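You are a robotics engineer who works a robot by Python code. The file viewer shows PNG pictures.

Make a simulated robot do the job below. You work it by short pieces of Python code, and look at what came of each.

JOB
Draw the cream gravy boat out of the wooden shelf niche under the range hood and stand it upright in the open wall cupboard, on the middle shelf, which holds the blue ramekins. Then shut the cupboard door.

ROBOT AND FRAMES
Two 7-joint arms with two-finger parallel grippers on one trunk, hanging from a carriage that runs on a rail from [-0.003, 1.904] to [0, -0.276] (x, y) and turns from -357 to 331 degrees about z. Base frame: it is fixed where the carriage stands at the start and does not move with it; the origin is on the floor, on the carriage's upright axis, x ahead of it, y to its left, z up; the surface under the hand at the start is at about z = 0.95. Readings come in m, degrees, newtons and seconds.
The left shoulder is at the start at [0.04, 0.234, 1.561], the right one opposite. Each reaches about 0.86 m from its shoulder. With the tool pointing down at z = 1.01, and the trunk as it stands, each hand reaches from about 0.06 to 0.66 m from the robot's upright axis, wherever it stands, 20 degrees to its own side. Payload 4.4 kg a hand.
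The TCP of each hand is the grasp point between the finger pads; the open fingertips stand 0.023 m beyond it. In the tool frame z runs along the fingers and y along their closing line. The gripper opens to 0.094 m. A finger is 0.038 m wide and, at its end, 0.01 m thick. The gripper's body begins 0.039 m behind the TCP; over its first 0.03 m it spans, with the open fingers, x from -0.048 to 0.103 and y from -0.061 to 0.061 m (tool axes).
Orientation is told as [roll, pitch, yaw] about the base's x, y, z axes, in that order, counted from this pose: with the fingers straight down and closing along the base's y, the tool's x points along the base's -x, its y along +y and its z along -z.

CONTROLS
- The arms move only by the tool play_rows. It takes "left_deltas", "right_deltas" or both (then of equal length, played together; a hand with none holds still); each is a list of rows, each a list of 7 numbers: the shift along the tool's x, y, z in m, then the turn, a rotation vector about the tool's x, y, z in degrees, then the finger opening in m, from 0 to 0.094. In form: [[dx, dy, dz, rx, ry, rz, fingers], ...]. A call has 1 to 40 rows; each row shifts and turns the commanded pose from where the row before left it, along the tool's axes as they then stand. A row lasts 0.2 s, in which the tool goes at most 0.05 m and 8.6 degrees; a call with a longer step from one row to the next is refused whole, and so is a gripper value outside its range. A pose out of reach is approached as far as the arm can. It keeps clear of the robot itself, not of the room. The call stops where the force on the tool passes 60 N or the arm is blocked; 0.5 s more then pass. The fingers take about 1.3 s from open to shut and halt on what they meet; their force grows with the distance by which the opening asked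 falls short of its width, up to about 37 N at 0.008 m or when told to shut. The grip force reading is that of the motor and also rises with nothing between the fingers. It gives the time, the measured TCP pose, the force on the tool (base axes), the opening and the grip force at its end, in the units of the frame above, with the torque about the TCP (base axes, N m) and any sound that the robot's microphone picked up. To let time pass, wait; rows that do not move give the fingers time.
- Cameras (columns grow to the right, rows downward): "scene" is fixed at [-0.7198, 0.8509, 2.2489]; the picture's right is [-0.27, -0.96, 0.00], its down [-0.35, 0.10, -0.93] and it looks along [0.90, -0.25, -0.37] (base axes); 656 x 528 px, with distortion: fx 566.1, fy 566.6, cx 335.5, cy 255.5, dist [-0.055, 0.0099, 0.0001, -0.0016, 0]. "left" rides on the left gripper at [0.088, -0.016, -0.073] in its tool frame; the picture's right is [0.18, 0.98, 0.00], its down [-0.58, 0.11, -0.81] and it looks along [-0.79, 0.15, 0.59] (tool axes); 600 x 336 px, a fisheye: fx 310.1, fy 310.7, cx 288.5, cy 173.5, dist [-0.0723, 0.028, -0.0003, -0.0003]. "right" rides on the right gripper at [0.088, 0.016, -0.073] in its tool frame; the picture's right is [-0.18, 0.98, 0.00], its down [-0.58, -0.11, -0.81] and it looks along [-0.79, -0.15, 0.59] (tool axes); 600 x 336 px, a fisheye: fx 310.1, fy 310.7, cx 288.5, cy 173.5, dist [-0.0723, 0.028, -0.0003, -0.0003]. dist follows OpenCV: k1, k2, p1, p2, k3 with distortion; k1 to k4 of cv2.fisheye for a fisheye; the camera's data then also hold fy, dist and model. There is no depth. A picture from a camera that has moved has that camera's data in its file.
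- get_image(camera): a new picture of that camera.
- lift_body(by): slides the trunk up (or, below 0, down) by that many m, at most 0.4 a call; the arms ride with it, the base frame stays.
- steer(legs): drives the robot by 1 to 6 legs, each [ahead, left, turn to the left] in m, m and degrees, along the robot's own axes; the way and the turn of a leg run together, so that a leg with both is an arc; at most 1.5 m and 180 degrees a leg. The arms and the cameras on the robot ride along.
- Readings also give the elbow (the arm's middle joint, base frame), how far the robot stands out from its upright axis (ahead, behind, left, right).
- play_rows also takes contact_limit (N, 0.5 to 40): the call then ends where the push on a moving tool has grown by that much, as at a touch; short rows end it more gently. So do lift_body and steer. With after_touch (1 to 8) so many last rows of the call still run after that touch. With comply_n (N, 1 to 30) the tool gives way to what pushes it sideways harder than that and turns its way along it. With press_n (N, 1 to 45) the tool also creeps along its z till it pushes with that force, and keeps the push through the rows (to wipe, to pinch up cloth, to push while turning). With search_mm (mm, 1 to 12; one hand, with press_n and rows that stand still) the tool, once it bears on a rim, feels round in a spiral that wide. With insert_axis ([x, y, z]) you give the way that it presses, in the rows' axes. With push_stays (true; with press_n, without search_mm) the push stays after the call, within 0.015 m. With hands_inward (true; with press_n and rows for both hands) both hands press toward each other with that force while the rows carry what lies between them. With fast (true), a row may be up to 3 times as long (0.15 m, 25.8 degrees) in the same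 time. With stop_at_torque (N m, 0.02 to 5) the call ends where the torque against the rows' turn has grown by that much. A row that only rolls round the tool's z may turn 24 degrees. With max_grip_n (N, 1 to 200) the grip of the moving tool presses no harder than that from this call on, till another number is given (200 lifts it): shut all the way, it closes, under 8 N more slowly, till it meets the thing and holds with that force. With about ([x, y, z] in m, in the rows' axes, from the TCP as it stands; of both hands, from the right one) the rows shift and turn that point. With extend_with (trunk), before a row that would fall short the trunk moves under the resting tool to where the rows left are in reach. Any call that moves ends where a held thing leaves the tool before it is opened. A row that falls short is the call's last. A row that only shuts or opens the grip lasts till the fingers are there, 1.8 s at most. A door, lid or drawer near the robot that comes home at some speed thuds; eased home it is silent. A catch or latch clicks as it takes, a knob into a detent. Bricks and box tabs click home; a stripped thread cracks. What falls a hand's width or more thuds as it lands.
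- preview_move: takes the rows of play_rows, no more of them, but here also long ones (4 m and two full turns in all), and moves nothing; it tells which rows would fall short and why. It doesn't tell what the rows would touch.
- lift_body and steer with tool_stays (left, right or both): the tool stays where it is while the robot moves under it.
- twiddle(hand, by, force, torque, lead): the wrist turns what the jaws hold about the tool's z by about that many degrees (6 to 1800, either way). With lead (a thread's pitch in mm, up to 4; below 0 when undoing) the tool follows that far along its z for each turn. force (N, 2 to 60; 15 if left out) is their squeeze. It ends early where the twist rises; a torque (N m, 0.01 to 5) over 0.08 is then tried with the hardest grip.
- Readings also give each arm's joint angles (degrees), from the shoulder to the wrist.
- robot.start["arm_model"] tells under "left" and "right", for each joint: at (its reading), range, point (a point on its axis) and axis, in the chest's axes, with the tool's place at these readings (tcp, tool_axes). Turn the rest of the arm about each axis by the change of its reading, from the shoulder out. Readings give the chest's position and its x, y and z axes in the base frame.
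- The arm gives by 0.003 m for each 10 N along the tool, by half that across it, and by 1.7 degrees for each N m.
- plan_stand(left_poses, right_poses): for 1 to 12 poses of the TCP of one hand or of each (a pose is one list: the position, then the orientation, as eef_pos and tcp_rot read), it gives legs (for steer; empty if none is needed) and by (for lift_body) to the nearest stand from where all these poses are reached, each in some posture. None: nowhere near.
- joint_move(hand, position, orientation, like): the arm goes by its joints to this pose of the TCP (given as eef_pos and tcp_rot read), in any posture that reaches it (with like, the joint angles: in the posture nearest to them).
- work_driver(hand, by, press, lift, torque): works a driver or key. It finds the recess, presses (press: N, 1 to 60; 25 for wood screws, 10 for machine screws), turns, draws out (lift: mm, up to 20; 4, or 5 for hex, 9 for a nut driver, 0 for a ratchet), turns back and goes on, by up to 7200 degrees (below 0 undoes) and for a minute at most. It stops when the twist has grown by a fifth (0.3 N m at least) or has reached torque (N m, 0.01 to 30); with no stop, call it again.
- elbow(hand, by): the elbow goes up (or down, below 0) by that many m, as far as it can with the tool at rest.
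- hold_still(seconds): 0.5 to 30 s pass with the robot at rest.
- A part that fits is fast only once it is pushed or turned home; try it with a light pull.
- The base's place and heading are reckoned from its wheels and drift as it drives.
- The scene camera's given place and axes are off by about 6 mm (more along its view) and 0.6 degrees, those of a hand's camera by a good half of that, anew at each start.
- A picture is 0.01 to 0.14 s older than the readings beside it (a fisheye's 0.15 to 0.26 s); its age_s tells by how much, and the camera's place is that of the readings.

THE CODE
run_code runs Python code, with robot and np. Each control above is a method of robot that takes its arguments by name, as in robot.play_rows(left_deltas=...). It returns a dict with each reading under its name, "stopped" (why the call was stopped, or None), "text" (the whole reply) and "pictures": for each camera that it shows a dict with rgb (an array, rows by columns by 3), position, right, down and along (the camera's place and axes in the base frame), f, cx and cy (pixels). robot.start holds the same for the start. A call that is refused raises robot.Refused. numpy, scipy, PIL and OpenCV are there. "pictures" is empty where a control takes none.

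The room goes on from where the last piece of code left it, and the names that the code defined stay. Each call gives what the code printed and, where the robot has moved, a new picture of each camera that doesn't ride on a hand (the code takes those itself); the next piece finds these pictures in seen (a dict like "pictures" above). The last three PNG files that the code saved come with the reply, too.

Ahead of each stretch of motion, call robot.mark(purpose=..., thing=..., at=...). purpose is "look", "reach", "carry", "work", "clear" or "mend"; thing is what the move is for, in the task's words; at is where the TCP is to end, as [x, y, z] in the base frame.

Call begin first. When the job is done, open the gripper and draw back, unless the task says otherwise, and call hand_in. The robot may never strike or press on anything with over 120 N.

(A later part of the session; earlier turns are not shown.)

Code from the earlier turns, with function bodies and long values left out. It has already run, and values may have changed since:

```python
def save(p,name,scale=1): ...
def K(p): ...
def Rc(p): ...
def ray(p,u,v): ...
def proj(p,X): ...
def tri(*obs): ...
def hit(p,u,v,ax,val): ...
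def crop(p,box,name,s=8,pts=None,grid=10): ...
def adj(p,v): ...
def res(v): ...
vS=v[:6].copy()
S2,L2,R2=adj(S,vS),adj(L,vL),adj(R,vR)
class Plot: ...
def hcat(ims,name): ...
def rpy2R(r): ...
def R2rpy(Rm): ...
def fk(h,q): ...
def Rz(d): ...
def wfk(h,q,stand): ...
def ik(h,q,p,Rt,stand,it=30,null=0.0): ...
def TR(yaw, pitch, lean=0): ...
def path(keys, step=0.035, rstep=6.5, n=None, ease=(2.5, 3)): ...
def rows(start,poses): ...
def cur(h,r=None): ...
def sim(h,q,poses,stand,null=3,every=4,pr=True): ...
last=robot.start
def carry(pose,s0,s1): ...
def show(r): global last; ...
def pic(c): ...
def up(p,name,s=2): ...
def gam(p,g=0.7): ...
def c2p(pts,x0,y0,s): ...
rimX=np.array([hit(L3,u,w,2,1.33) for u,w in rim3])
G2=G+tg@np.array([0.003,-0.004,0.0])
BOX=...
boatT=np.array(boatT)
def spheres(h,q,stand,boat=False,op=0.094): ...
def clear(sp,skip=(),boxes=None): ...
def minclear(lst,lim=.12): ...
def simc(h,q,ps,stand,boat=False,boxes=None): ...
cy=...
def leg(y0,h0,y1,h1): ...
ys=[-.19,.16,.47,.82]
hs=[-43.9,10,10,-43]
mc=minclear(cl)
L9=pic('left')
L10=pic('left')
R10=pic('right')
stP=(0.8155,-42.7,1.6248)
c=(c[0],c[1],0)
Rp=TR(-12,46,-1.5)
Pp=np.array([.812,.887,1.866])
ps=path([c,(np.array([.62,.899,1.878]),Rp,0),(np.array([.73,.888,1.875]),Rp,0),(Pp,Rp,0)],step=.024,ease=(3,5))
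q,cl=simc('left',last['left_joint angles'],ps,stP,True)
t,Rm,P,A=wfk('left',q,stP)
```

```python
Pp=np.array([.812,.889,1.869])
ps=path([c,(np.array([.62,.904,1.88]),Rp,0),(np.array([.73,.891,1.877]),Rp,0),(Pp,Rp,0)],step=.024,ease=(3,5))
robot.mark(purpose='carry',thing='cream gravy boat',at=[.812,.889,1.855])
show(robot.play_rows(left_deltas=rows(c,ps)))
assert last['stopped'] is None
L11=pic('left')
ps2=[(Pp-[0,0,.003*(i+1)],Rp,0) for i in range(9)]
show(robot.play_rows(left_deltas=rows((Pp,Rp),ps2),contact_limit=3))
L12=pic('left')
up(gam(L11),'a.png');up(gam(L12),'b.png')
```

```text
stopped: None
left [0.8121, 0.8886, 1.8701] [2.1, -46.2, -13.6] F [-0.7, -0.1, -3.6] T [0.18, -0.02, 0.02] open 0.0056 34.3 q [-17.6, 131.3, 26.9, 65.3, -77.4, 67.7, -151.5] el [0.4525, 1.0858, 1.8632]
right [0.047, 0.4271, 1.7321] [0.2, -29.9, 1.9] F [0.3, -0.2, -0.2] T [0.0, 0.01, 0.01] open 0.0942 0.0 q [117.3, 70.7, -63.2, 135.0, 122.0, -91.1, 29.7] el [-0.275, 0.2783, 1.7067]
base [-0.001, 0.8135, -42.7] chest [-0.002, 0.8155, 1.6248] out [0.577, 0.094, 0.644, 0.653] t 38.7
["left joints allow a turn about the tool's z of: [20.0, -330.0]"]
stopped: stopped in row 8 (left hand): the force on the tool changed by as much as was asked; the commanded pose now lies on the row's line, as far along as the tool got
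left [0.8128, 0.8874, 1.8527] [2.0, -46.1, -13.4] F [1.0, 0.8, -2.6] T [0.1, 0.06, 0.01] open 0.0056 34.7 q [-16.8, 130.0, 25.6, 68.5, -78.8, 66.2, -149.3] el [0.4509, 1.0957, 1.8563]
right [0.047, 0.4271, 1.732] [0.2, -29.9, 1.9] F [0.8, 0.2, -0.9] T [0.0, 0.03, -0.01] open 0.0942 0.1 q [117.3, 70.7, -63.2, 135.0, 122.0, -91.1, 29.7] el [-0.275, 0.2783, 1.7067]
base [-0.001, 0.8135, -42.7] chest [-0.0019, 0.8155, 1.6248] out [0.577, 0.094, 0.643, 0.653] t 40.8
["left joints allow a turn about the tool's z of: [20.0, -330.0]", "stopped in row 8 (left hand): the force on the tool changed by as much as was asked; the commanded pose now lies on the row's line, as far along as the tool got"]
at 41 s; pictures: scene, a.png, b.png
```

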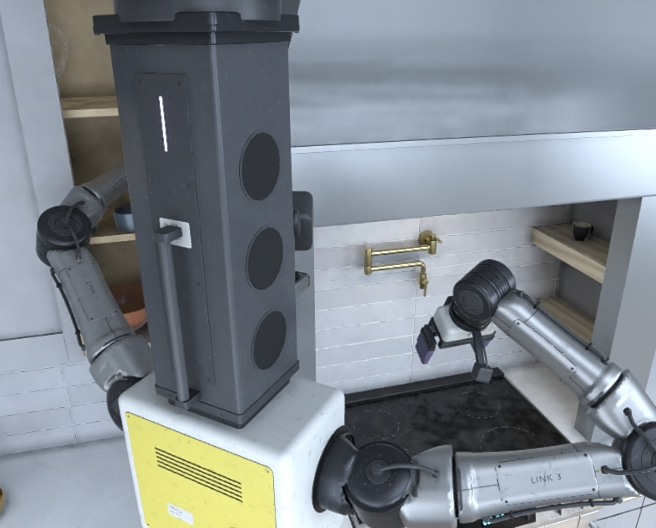

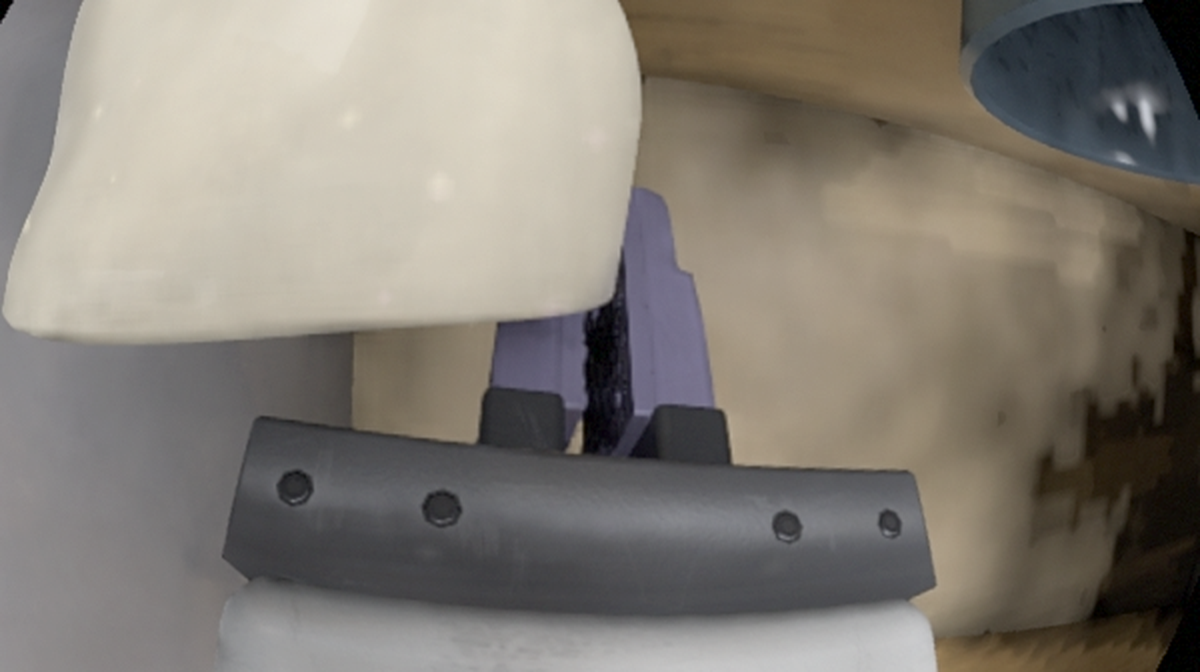

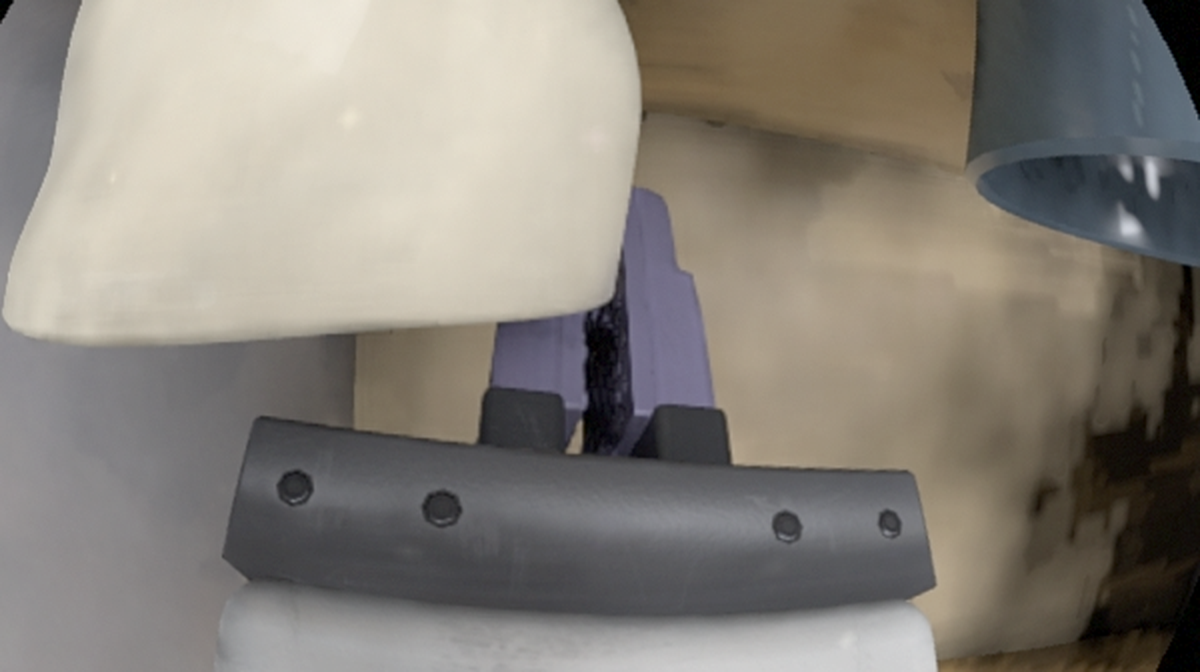

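```python
c=cur('left'); c=(c[0],c[1],0.034); f=Rz(-12)[:,0]
outL=path([c,(c[0]-.038*f+[0,0,.038],c[1],.034),(c[0]-.09*f+[0,0,.05],c[1],.034),(c[0]-.25*f+[0,0,.05],c[1],.034)],step=.022,ease=(3,3))
qLo,cl=simc('left',last['left_joint angles'],outL,stP);print(len(outL),outL[-1][0],qLo.round(),cl)
print([((p-c[0])@Rz(-12)).round(3)[[0,2]].tolist() for p,_,_ in outL[:7]])
H=np.array([.667,.746,0]); hb=np.array([.353,.729,1.555]); TH=86.5
def hpose(a,hb=hb,short=.008,g=0,y0=72,y1=15):
    yaw=y0+(y1-y0)*a/TH
    return (Rz(-a)@(hb-H)+H-short*Rz(yaw)[:,0],TR(yaw,60),g)
nodoor={k:v for k,v in BOX.items() if k not in('door','dh')}
for stD in [(0.95,-15,1.625),(0.92,-20,1.625),(0.97,-22,1.625),(0.9,-12,1.625)]:
    preH=hpose(0,short=.085,g=.045)
    p0=carry(preH,stD,stP)
    a=path([cur('right'),p0],n=len(outL)); q,_=simc('right',last['right_joint angles'],a,stP)
    cl=minclear([clear(spheres('right',q,tuple(np.array(stP)*(1-u)+np.array(stD)*u),op=.045)+spheres('left',qLo,tuple(np.array(stP)*(1-u)+np.array(stD)*u),op=.034)) for u in np.linspace(0,1,11)])
    b=path([preH,hpose(0,g=.035)]); q1,cl1=simc('right',q,b,stD)
    d=[hpose(x) for x in np.linspace(0,TH,16)[1:]]; q2,cl2=simc('right',q1,d,stD,boxes=nodoor)
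    print(stD,p0[0],q.round(),q1.round(),q2.round(),'\n  ',cl,'\n  ',cl1,'\n  ',cl2,'\n  ',robot.preview_move(right_deltas=rows(cur('right'),a)+rows(preH,b+d))['text'])
```

```text
15 [0.5683 0.9394 1.9027] [  23.  126.   21.  106.  -78.   90. -131.] {'door': (0.063, 'wrist', 0), 'lwall': (0.09, 'grip', 0), 'beam': (0.09, 'grip', 0), 'ldoor': (0.088, 'fore', 0), 'cupm': (0.046, 'cam', 0), 'cupu': (0.008, 'wrist', 3), 'cups': (0.059, 'grip', 0), 'ram': (0.028, 'cam', 0)}
[[-0.004, 0.006], [-0.013, 0.018], [-0.028, 0.032], [-0.045, 0.041], [-0.065, 0.047], [-0.086, 0.05], [-0.106, 0.05]]
(0.95, -15, 1.625) [0.149  0.3964 1.5548] [ 75.  74. -71. 128. 130. -49. -48.] [ 78.  63. -74. 131. 116. -42. -31.] [ 83. -12. -80.  75.  29. -66.  63.] 
   {'door': (0.08, 'fing', 10), 'dh': (0.05, 'fing', 10), 'ldoor': (0.091, 'fing', 3)} 
   {'door': (0.006, 'fing', 3), 'dh': (0.003, 'fing', 3), 'lpost': (0.096, 'grip', 3), 'lwall': (0.101, 'grip', 3)} 
   {'lpost': (0.07, 'elbow', 14), 'lwall': (0.07, 'elbow', 14), 'ldoor': (0.028, 'fing', 14), 'lh': (0.029, 'grip', 14), 'cupb': (0.082, 'fing', 14)} 
   every row is in reach
short 0.00251183853939692
(0.92, -20, 1.625) [0.1965 0.4386 1.5548] [ 74.  63. -69. 127. 122. -49. -40.] [ 77.  52. -73. 128. 109. -44. -24.] [ 83. -23. -80.  64.  29. -63.  60.] 
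   {'door': (0.08, 'fing', 10), 'dh': (0.05, 'fing', 10), 'ldoor': (0.092, 'fing', 3)} 
   {'door': (0.006, 'fing', 3), 'dh': (0.003, 'fing', 3), 'lpost': (0.096, 'grip', 3), 'lwall': (0.101, 'grip', 3)} 
   {'lpost': (0.092, 'elbow', 12), 'lwall': (0.092, 'elbow', 13), 'ldoor': (0.029, 'fing', 14), 'lh': (0.028, 'grip', 14), 'cupb': (0.081, 'fing', 14)} 
   every row is in reach
(0.97, -22, 1.625) [0.1919 0.3989 1.5548] [ 73.  65. -68. 121. 130. -55. -50.] [ 76.  55. -71. 124. 119. -48. -36.] [ 83. -18. -80.  71.  31. -62.  59.] 
   {'door': (0.08, 'fing', 10), 'dh': (0.05, 'fing', 10), 'ldoor': (0.087, 'fing', 3)} 
   {'door': (0.006, 'fing', 3), 'dh': (0.003, 'fing', 3), 'lpost': (0.096, 'grip', 3), 'lwall': (0.101, 'grip', 3)} 
   {'lpost': (0.099, 'elbow', 14), 'lwall': (0.099, 'elbow', 14), 'ldoor': (0.028, 'fing', 14), 'lh': (0.029, 'grip', 14), 'cupb': (0.082, 'fing', 14)} 
   every row is in reach
(0.9, -12, 1.625) [0.1524 0.4321 1.5548] [ 76.  74. -72. 135. 121. -42. -36.] [ 79.  60. -75. 136. 103. -38. -15.] [ 83. -16. -79.  69.  27. -68.  64.] 
   {'door': (0.08, 'fing', 10), 'dh': (0.05, 'fing', 10), 'ldoor': (0.096, 'fing', 3)} 
   {'door': (0.006, 'fing', 3), 'dh': (0.003, 'fing', 3), 'lpost': (0.096, 'grip', 3), 'lwall': (0.101, 'grip', 3)} 
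   {'lpost': (0.059, 'elbow', 12), 'lwall': (0.061, 'elbow', 13), 'ldoor': (0.028, 'fing', 14), 'lh': (0.029, 'grip', 14), 'cupb': (0.082, 'fing', 14)} 
   every row is in reach
at 41 s; pictures: scene
```

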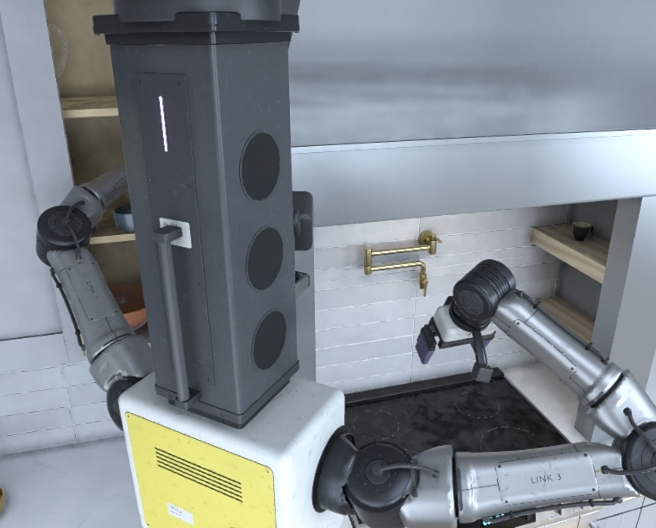

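```python
stD=(0.95,-18,1.625)
robot.mark(purpose='clear',thing='cream gravy boat',at=[.568,.939,1.903])
show(robot.play_rows(left_deltas=[[0,0,0,0,0,0,0.034]]))
L13=pic('left')
assert last['stopped'] is None and last['left_opening']>0.03 and np.linalg.norm(last['left_ft_force'])<2.5
c=cur('left'); c=(c[0],c[1],0.034); Ro=TR(-12,51,-1)
outL=path([c,(c[0]-.038*f+[0,0,.037],Ro,.034),(c[0]-.09*f+[0,0,.05],Ro,.034),(c[0]-.25*f+[0,0,.05],Ro,.034)],step=.022,ease=(3,3))
print(simc('left',last['left_joint angles'],outL,stP)[1])
preH=hpose(0,short=.09,g=.045)
a=path([cur('right'),carry(preH,stD,stP)],n=len(outL))
dl,dr=rows(c,outL),rows(cur('right'),a)
pv=robot.preview_move(left_deltas=dl,right_deltas=dr)['text'];print(pv); assert pv.startswith('every')
show(robot.play_rows(left_deltas=dl,right_deltas=dr))
L14=pic('left');R14=pic('right')
up(gam(L13),'a.png');up(gam(L14),'b.png');up(R14,'c.png')
```

```text
stopped: None
left [0.8128, 0.8874, 1.8528] [2.0, -46.1, -13.4] F [-0.1, -0.8, 0.3] T [-0.01, 0.0, -0.01] open 0.0337 0.0 q [-16.8, 129.9, 25.6, 68.6, -78.8, 66.2, -149.3] el [0.4509, 1.0957, 1.8563]
right [0.0472, 0.4272, 1.7321] [0.2, -29.9, 1.9] F [-0.3, 0.6, 0.1] T [0.01, -0.01, 0.03] open 0.0942 0.0 q [117.3, 70.7, -63.2, 135.0, 122.0, -91.1, 29.7] el [-0.275, 0.2783, 1.7067]
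base [-0.001, 0.8136, -42.7] chest [-0.0017, 0.8156, 1.6248] out [0.585, 0.094, 0.646, 0.652] t 41.8
['left_mean force: [0.0, 0.0, -1.01]', 'right_mean force: [-0.06, -0.1, -0.17]', "left joints allow a turn about the tool's z of: [20.0, -330.0]"]
{'door': (0.063, 'grip', 4), 'lwall': (0.091, 'grip', 0), 'beam': (0.091, 'grip', 0), 'ldoor': (0.088, 'fore', 0), 'cupm': (0.044, 'cam', 0), 'cupu': (0.02, 'wrist', 3), 'cups': (0.06, 'grip', 0), 'ram': (0.027, 'cam', 0)}
every row is in reach
stopped: None
left [0.5672, 0.9393, 1.902] [1.8, -50.9, -13.3] F [-0.5, 0.6, 0.9] T [0.01, 0.0, -0.01] open 0.0337 0.1 q [25.7, 125.1, 18.7, 109.4, -81.6, 86.8, -129.0] el [0.3412, 1.2267, 1.8369]
right [0.1663, 0.4009, 1.5572] [-0.5, -59.8, 47.5] F [0.2, 0.2, -0.3] T [-0.01, 0.03, -0.03] open 0.046 0.1 q [76.7, 69.9, -72.2, 125.7, 129.6, -50.0, -48.1] el [-0.2509, 0.2589, 1.5986]
base [-0.001, 0.8136, -42.7] chest [-0.0017, 0.8156, 1.6248] out [0.464, 0.103, 0.618, 0.65] t 45.2
["left joints allow a turn about the tool's z of: [40.0, -300.0]", "right joints allow a turn about the tool's z of: [250.0, -130.0]"]
at 45 s; pictures: scene, a.png, b.png, c.png
```

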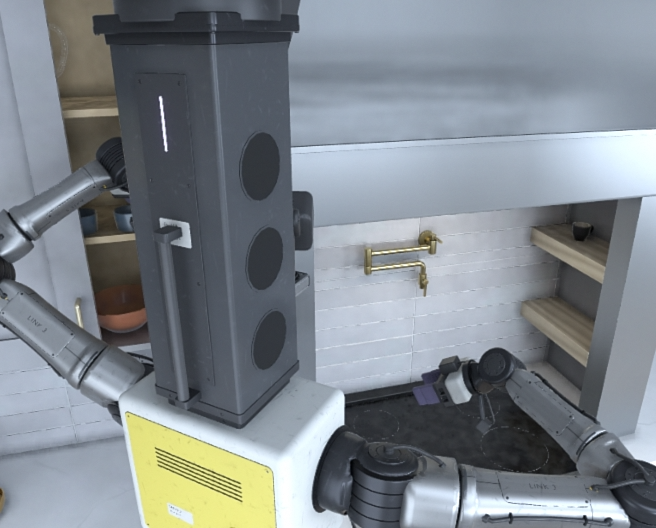

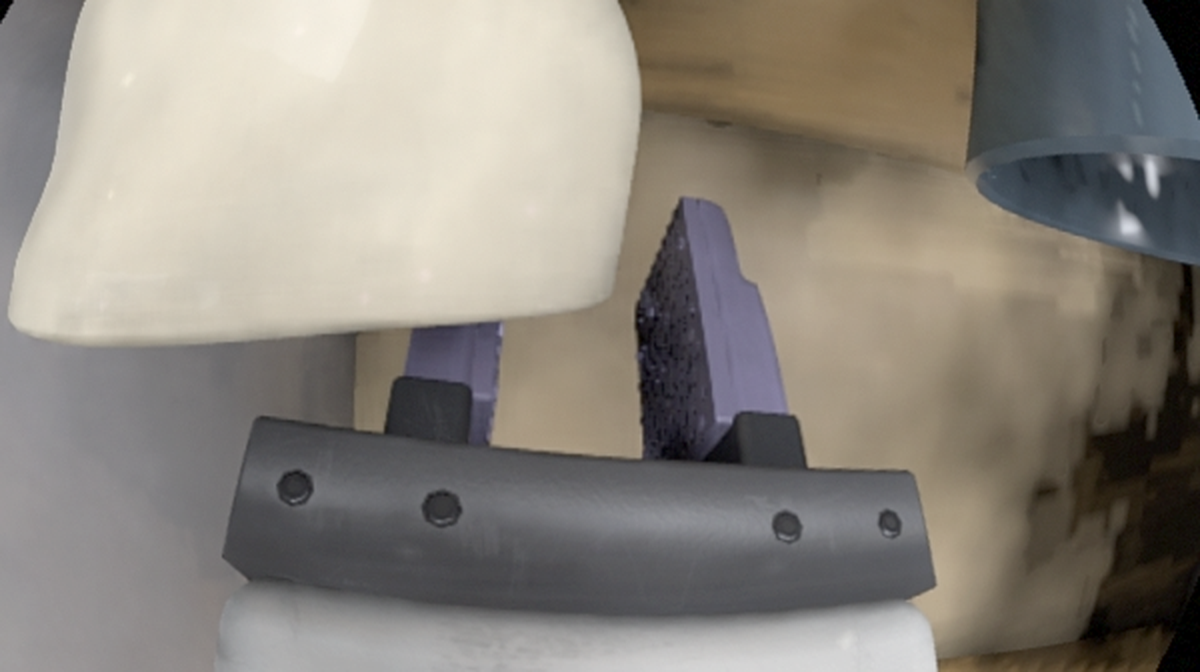

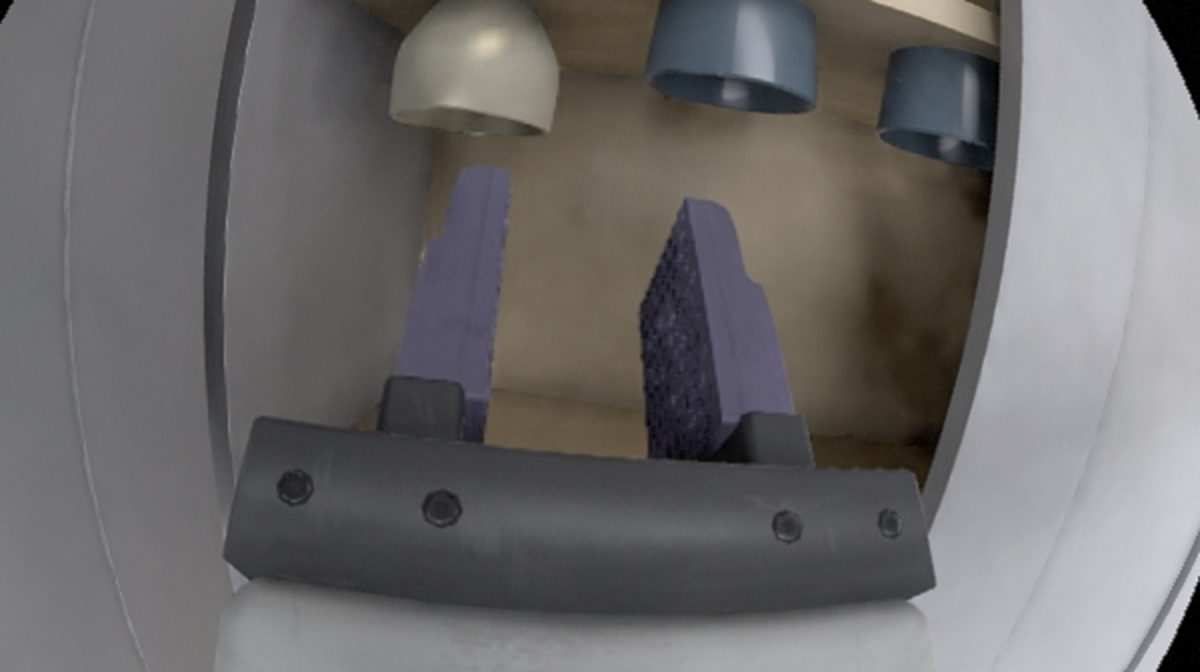

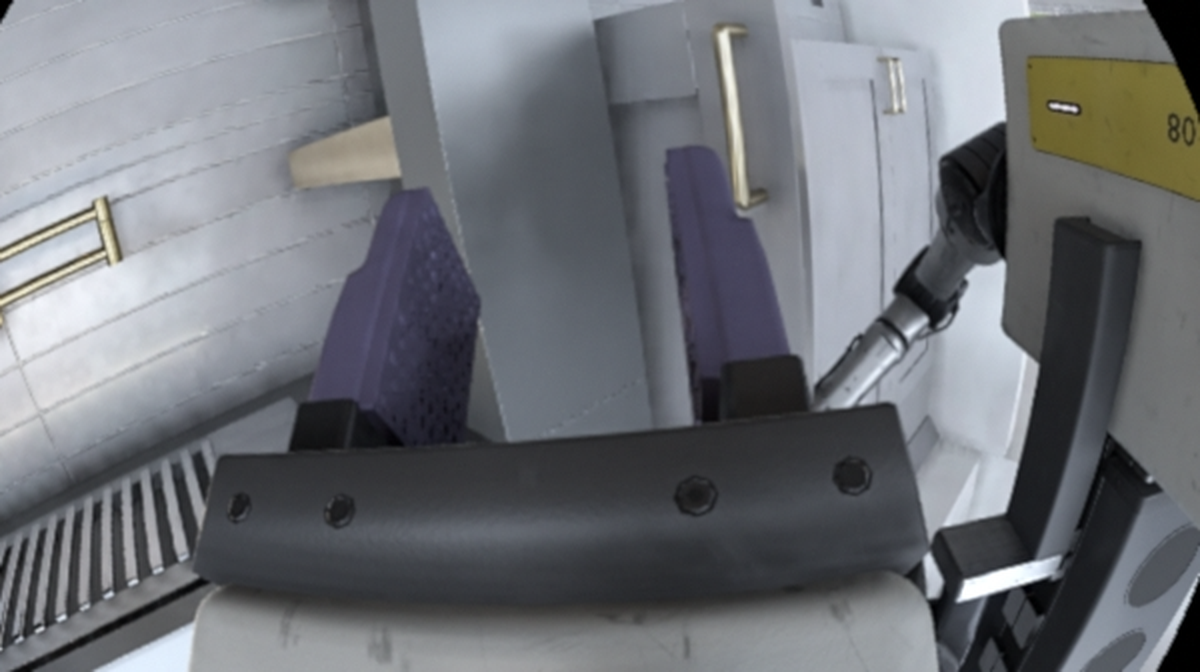

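```python
print('spout',hit(L14,222,54.5,2,1.853),'sides',hit(L14,196,58,2,1.853),hit(L14,275,65,2,1.853))
print('hinge edge',hit(L14,112,120,0,.685),hit(L14,103,120,0,.67))
print('handle',tri((R14,359,15),(R10,470,26),(L2,534,129)),tri((R14,371.5,101),(R10,493,100),(L2,569,199)))
robot.mark(purpose='reach',thing='cupboard door handle',at=[float(x) for x in hb])
show(robot.steer(legs=[leg(.8156,-42.7,.95,-18)]))
L15=pic('left');R15=pic('right')
crop(R15,(0,0,600,336),'a.png',2,pts=proj(R15,[[.353,.729,z] for z in(1.482,1.52,1.555,1.59,1.623)]+[[.3257,.766,z] for z in(1.5,1.55,1.6)]),grid=20)
up(L15,'b.png')
```

```text
spout [0.679  0.8729 1.853 ] sides [0.7128 0.8374 1.853 ] [0.7307 0.9063 1.853 ]
hinge edge [0.685  0.7682 1.912 ] [0.67   0.769  1.9105]
handle (array([0.3598, 0.7377, 1.474 ]), [0.0019, 0.0008, 0.002]) (array([0.3604, 0.7395, 1.6171]), [0.003, 0.0029, 0.0037])
stopped: None
left [0.4628, 1.3004, 1.9025] [1.6, -50.8, 11.4] F [-0.8, -1.1, -0.1] T [-0.03, 0.0, -0.03] open 0.0337 0.1 q [25.6, 125.1, 18.7, 109.3, -81.6, 86.8, -129.1] el [0.1395, 1.4672, 1.8406]
right [0.325, 0.6433, 1.5563] [-0.5, -59.7, 72.3] F [-0.7, 0.4, -0.5] T [-0.01, 0.01, -0.03] open 0.046 0.0 q [76.7, 70.0, -72.2, 125.9, 129.5, -49.9, -47.9] el [0.0034, 0.3417, 1.6007]
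base [-0.0003, 0.9497, -17.7] chest [-0.0022, 0.9493, 1.6258] out [0.463, 0.103, 0.618, 0.65] t 46.9
at 47 s; pictures: scene, a.png, b.png
```

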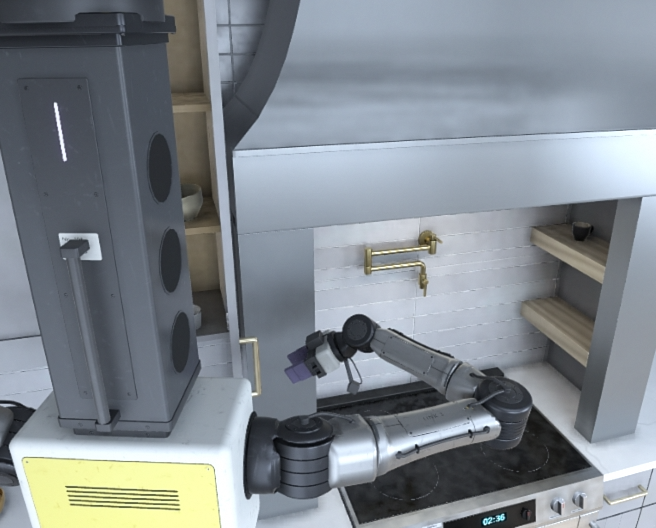

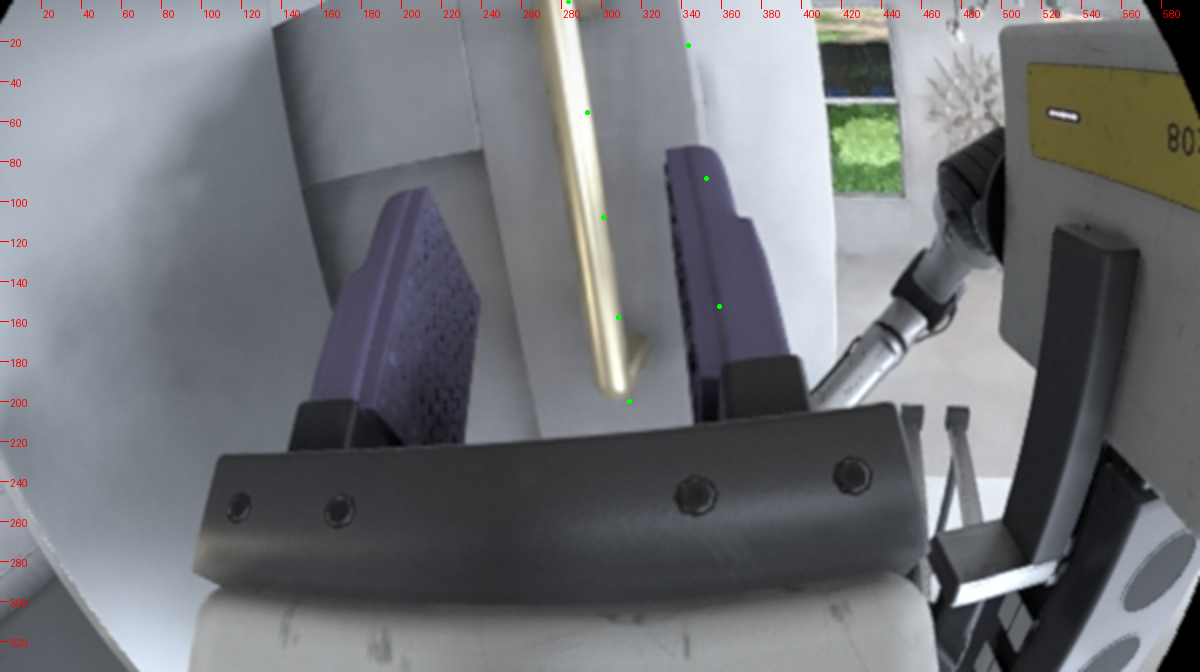

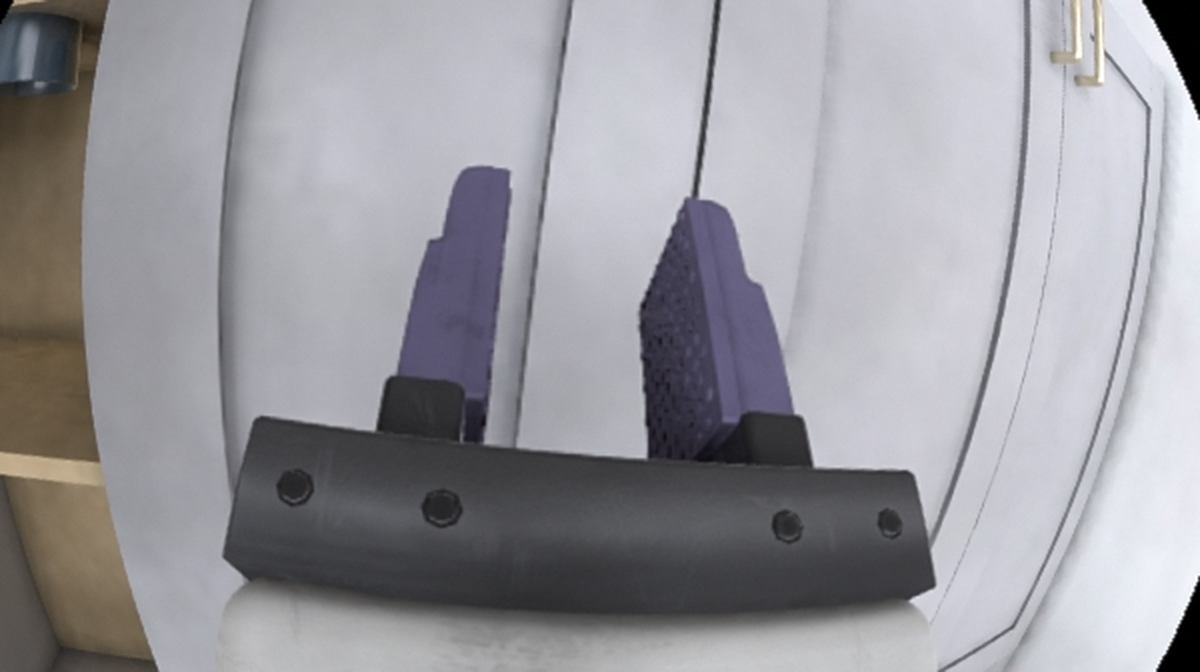

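```python
S15=adj(pic('scene'),vS)
Q=Rz(-12+31); rimP=(rimX-G2)@Q.T+np.array([.8128,.8874,1.8528]); rimP[:,2]=1.851
crop(gam(L14),(170,0,330,90),'a.png',7,pts=proj(L14,rimP))
crop(S15,(160,165,240,245),'b.png',10,pts=proj(S15,rimP))
crop(R15,(250,130,350,220),'c.png',8)
print('top',tri((R14,371.5,101),(R15,306,192)),tri((R10,493,100),(R15,306,192)),tri((S2,255.5,339),(R15,306,192)))
for u,v in [(276,10),(286.5,70),(297,130),(304,180)]:
    print([hit(R15,u,v,1,y) for y in(.725,.729,.735)])
p,Rm,g=cur('right')
print('finger corners',proj(R15,p+np.array([[.019,-.023,.023],[.019,.023,.023],[-.019,-.023,.023]])@Rm.T))
```

```text
top (array([0.3551, 0.7278, 1.6132]), [0.0032, 0.0032]) (array([0.3601, 0.7346, 1.6185]), [0.0012, 0.0012]) (array([0.3593, 0.7276, 1.6179]), [0.0021, 0.0021])
[array([0.3576, 0.725 , 1.4882]), array([0.3594, 0.729 , 1.4875]), array([0.3622, 0.735 , 1.4866])]
[array([0.3573, 0.725 , 1.5284]), array([0.3591, 0.729 , 1.5287]), array([0.3618, 0.735 , 1.5291])]
[array([0.3566, 0.725 , 1.5685]), array([0.3584, 0.729 , 1.5697]), array([0.3611, 0.735 , 1.5715])]
[array([0.357 , 0.725 , 1.6048]), array([0.3588, 0.729 , 1.6068]), array([0.3615, 0.735 , 1.6098])]
finger corners [[223.6039  93.6314]
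 [339.4071  76.0995]
 [249.2015 153.22  ]]
at 47 s; pictures: a.png, b.png, c.png
```

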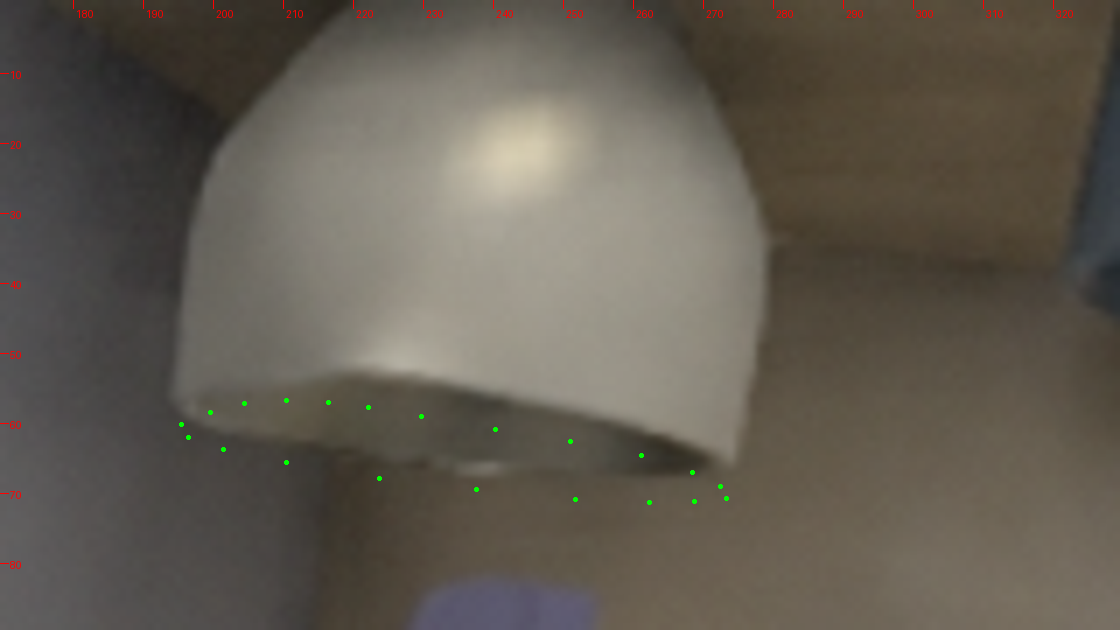

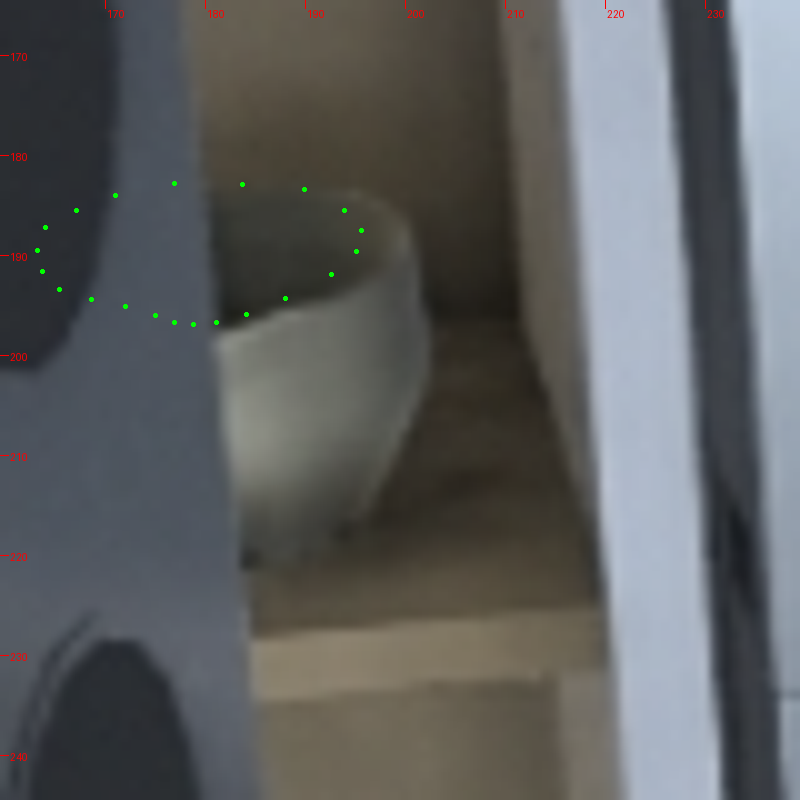

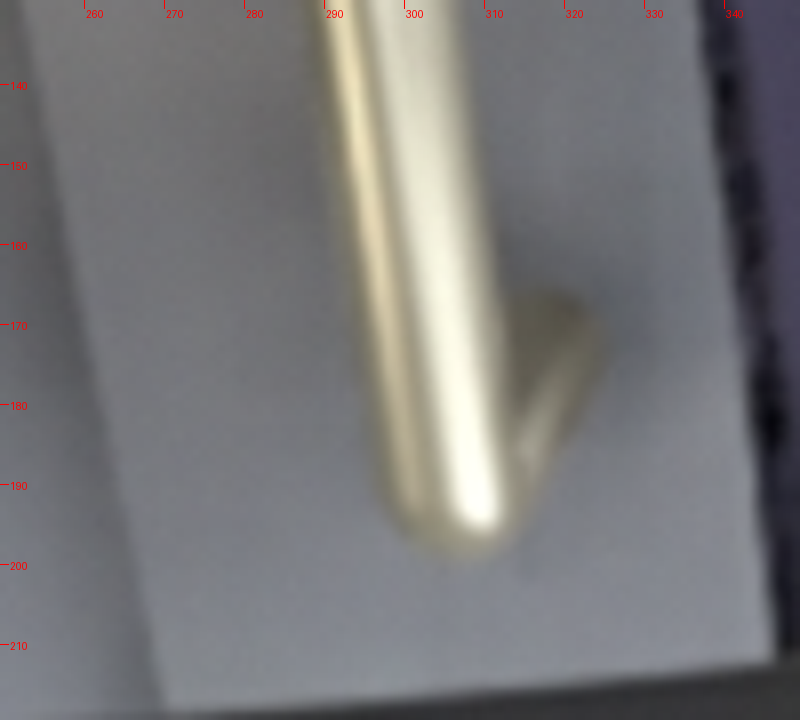

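```python
hb=np.array([.355,.729,1.555])
g0=hpose(0,hb=hb,g=.03)
c=cur('right')
ps=path([c,g0],n=7,ease=(2,3))
robot.mark(purpose='reach',thing='cupboard door handle',at=[float(x) for x in g0[0]])
show(robot.play_rows(right_deltas=rows(c,ps)))
R16=pic('right')
assert last['stopped'] is None and np.linalg.norm(last['right_ft_force'])<4
show(robot.play_rows(right_deltas=[[0,0,0,0,0,0,0]],max_grip_n=15))
R17=pic('right');up(R16,'a.png');up(R17,'b.png')
crop(pic('scene'),(215,310,335,430),'c.png',7)
```

```text
stopped: None
left [0.4627, 1.3009, 1.9025] [1.6, -50.8, 11.5] F [-0.3, -0.1, -0.3] T [-0.02, -0.02, 0.0] open 0.0337 0.0 q [25.6, 125.1, 18.7, 109.4, -81.6, 86.8, -129.0] el [0.138, 1.4659, 1.8383]
right [0.3516, 0.7236, 1.5553] [-0.2, -60.2, 72.1] F [-1.1, -0.1, 0.3] T [-0.01, -0.02, -0.05] open 0.0298 0.2 q [80.7, 58.0, -77.0, 127.7, 117.0, -42.0, -32.3] el [0.0795, 0.3567, 1.5957]
base [-0.0004, 0.95, -17.7] chest [-0.003, 0.9483, 1.6255] out [0.464, 0.103, 0.619, 0.607] t 48.8
["right joints allow a turn about the tool's z of: [240.0, -150.0]"]
stopped: None
left [0.4618, 1.3004, 1.901] [1.6, -50.8, 11.5] F [0.3, 0.1, 1.1] T [-0.01, -0.01, -0.05] open 0.0337 0.0 q [25.6, 125.1, 18.7, 109.4, -81.6, 86.8, -129.0] el [0.138, 1.4659, 1.8383]
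right [0.351, 0.7237, 1.5549] [-0.1, -60.2, 72.2] F [-3.4, 1.2, 0.5] T [-0.03, 0.01, -0.04] open 0.0138 15.3 q [80.6, 58.1, -76.9, 127.8, 117.1, -42.2, -32.4] el [0.0795, 0.3567, 1.5957]
base [-0.0004, 0.95, -17.7] chest [-0.0031, 0.9483, 1.6255] out [0.463, 0.103, 0.619, 0.607] t 50.5
['left_mean force: [0.12, 0.29, 0.14]', 'right_mean force: [-1.75, 0.28, 0.21]', "right joints allow a turn about the tool's z of: [240.0, -150.0]"]
at 51 s; pictures: scene, a.png, b.png, c.png
```

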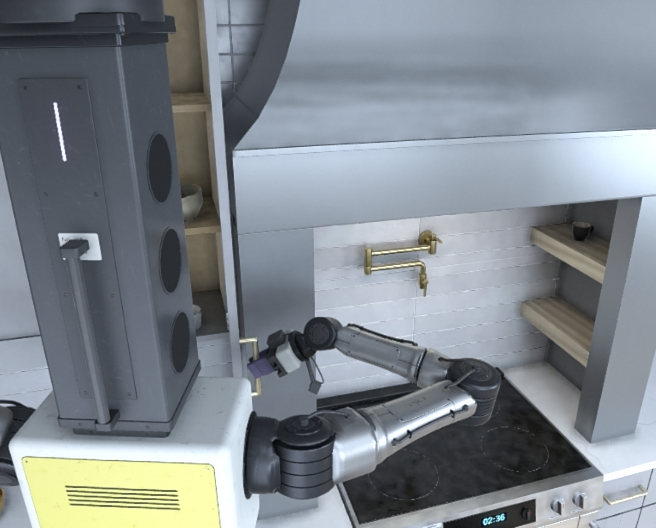

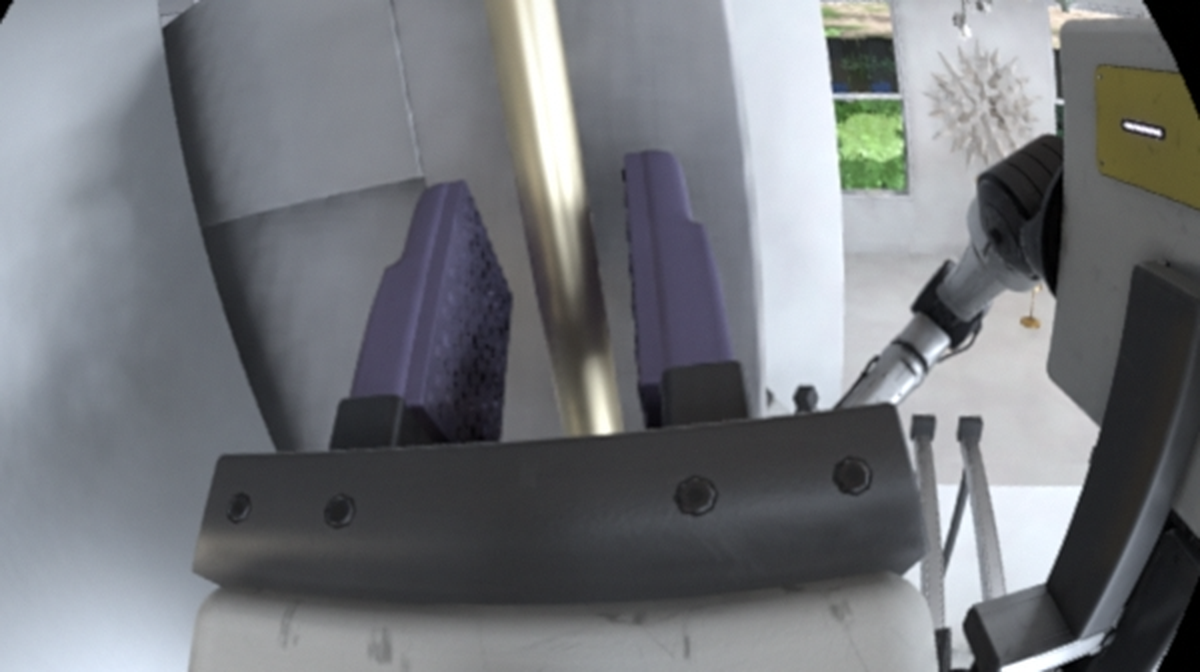

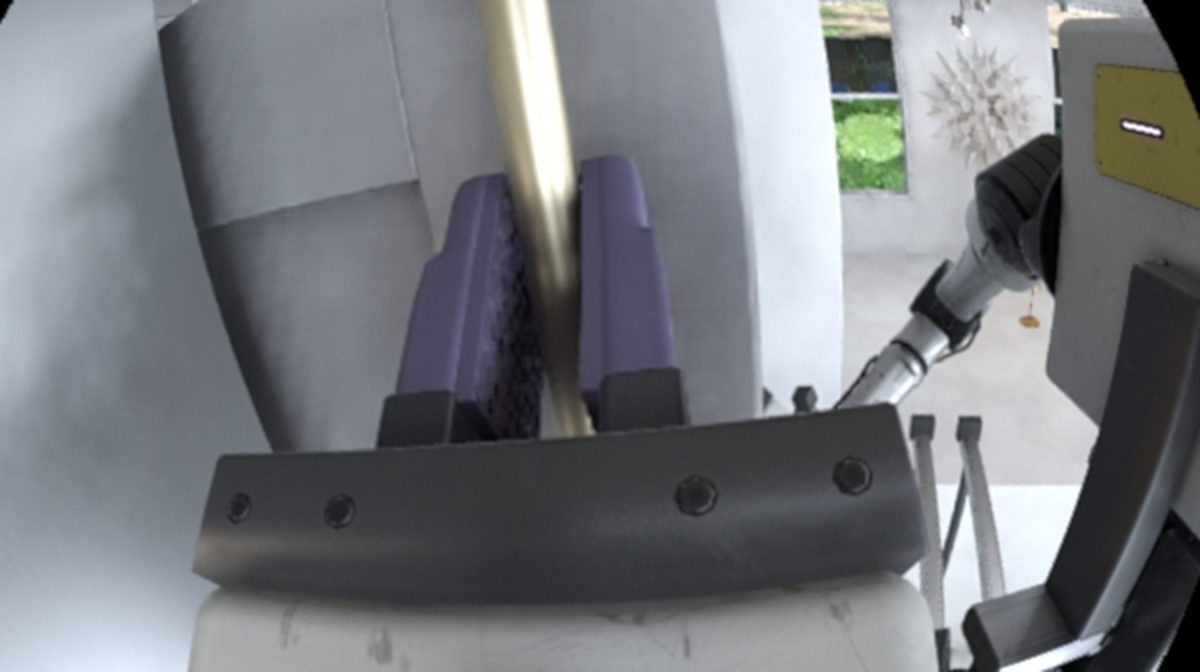

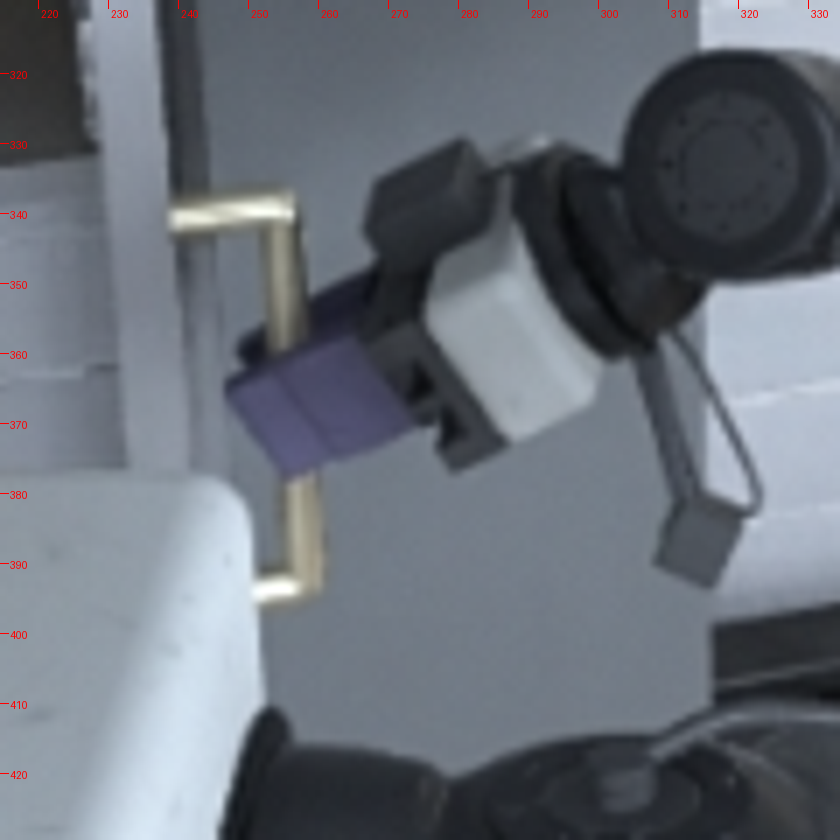

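```python
c=cur('right'); hb2=c[0]+.008*Rz(72)[:,0]
n=26;i=np.arange(n); w=np.minimum(1,np.minimum((i+1)/4,(n-i)/7)); ang=np.cumsum(w)/w.sum()*81
arc=[hpose(a,hb=hb2) for a in ang]
dr=rows(c,arc)
pv=robot.preview_move(right_deltas=dr)['text'];print(pv,arc[-1][0]); assert pv.startswith('every')
robot.mark(purpose='work',thing='cupboard door',at=[float(x) for x in hpose(TH,hb=hb2)[0]])
show(robot.play_rows(right_deltas=dr,comply_n=7))
R18=pic('right');up(R18,'a.png');L18=pic('left');up(L18,'b.png')
```

```text
every row is in reach [0.5959 1.0508 1.5549]
stopped: None
left [0.462, 1.3005, 1.9013] [1.7, -50.8, 11.6] F [-0.2, 0.3, 0.3] T [0.04, 0.01, -0.05] open 0.0337 0.1 q [25.6, 125.1, 18.7, 109.4, -81.6, 86.8, -129.0] el [0.138, 1.4659, 1.8383]
right [0.5991, 1.0498, 1.5549] [0.0, -60.2, 18.6] F [-0.2, 2.2, 2.8] T [-0.06, 0.08, 0.01] open 0.0138 14.8 q [81.7, -12.7, -79.1, 79.3, 29.5, -65.7, 60.2] el [0.3383, 0.7117, 1.5787]
base [-0.0004, 0.95, -17.7] chest [-0.0028, 0.9485, 1.6255] out [0.572, 0.102, 0.619, 0.303] t 56.1
["right joints allow a turn about the tool's z of: [140.0, -280.0]"]
at 56 s; pictures: scene, a.png, b.png
```

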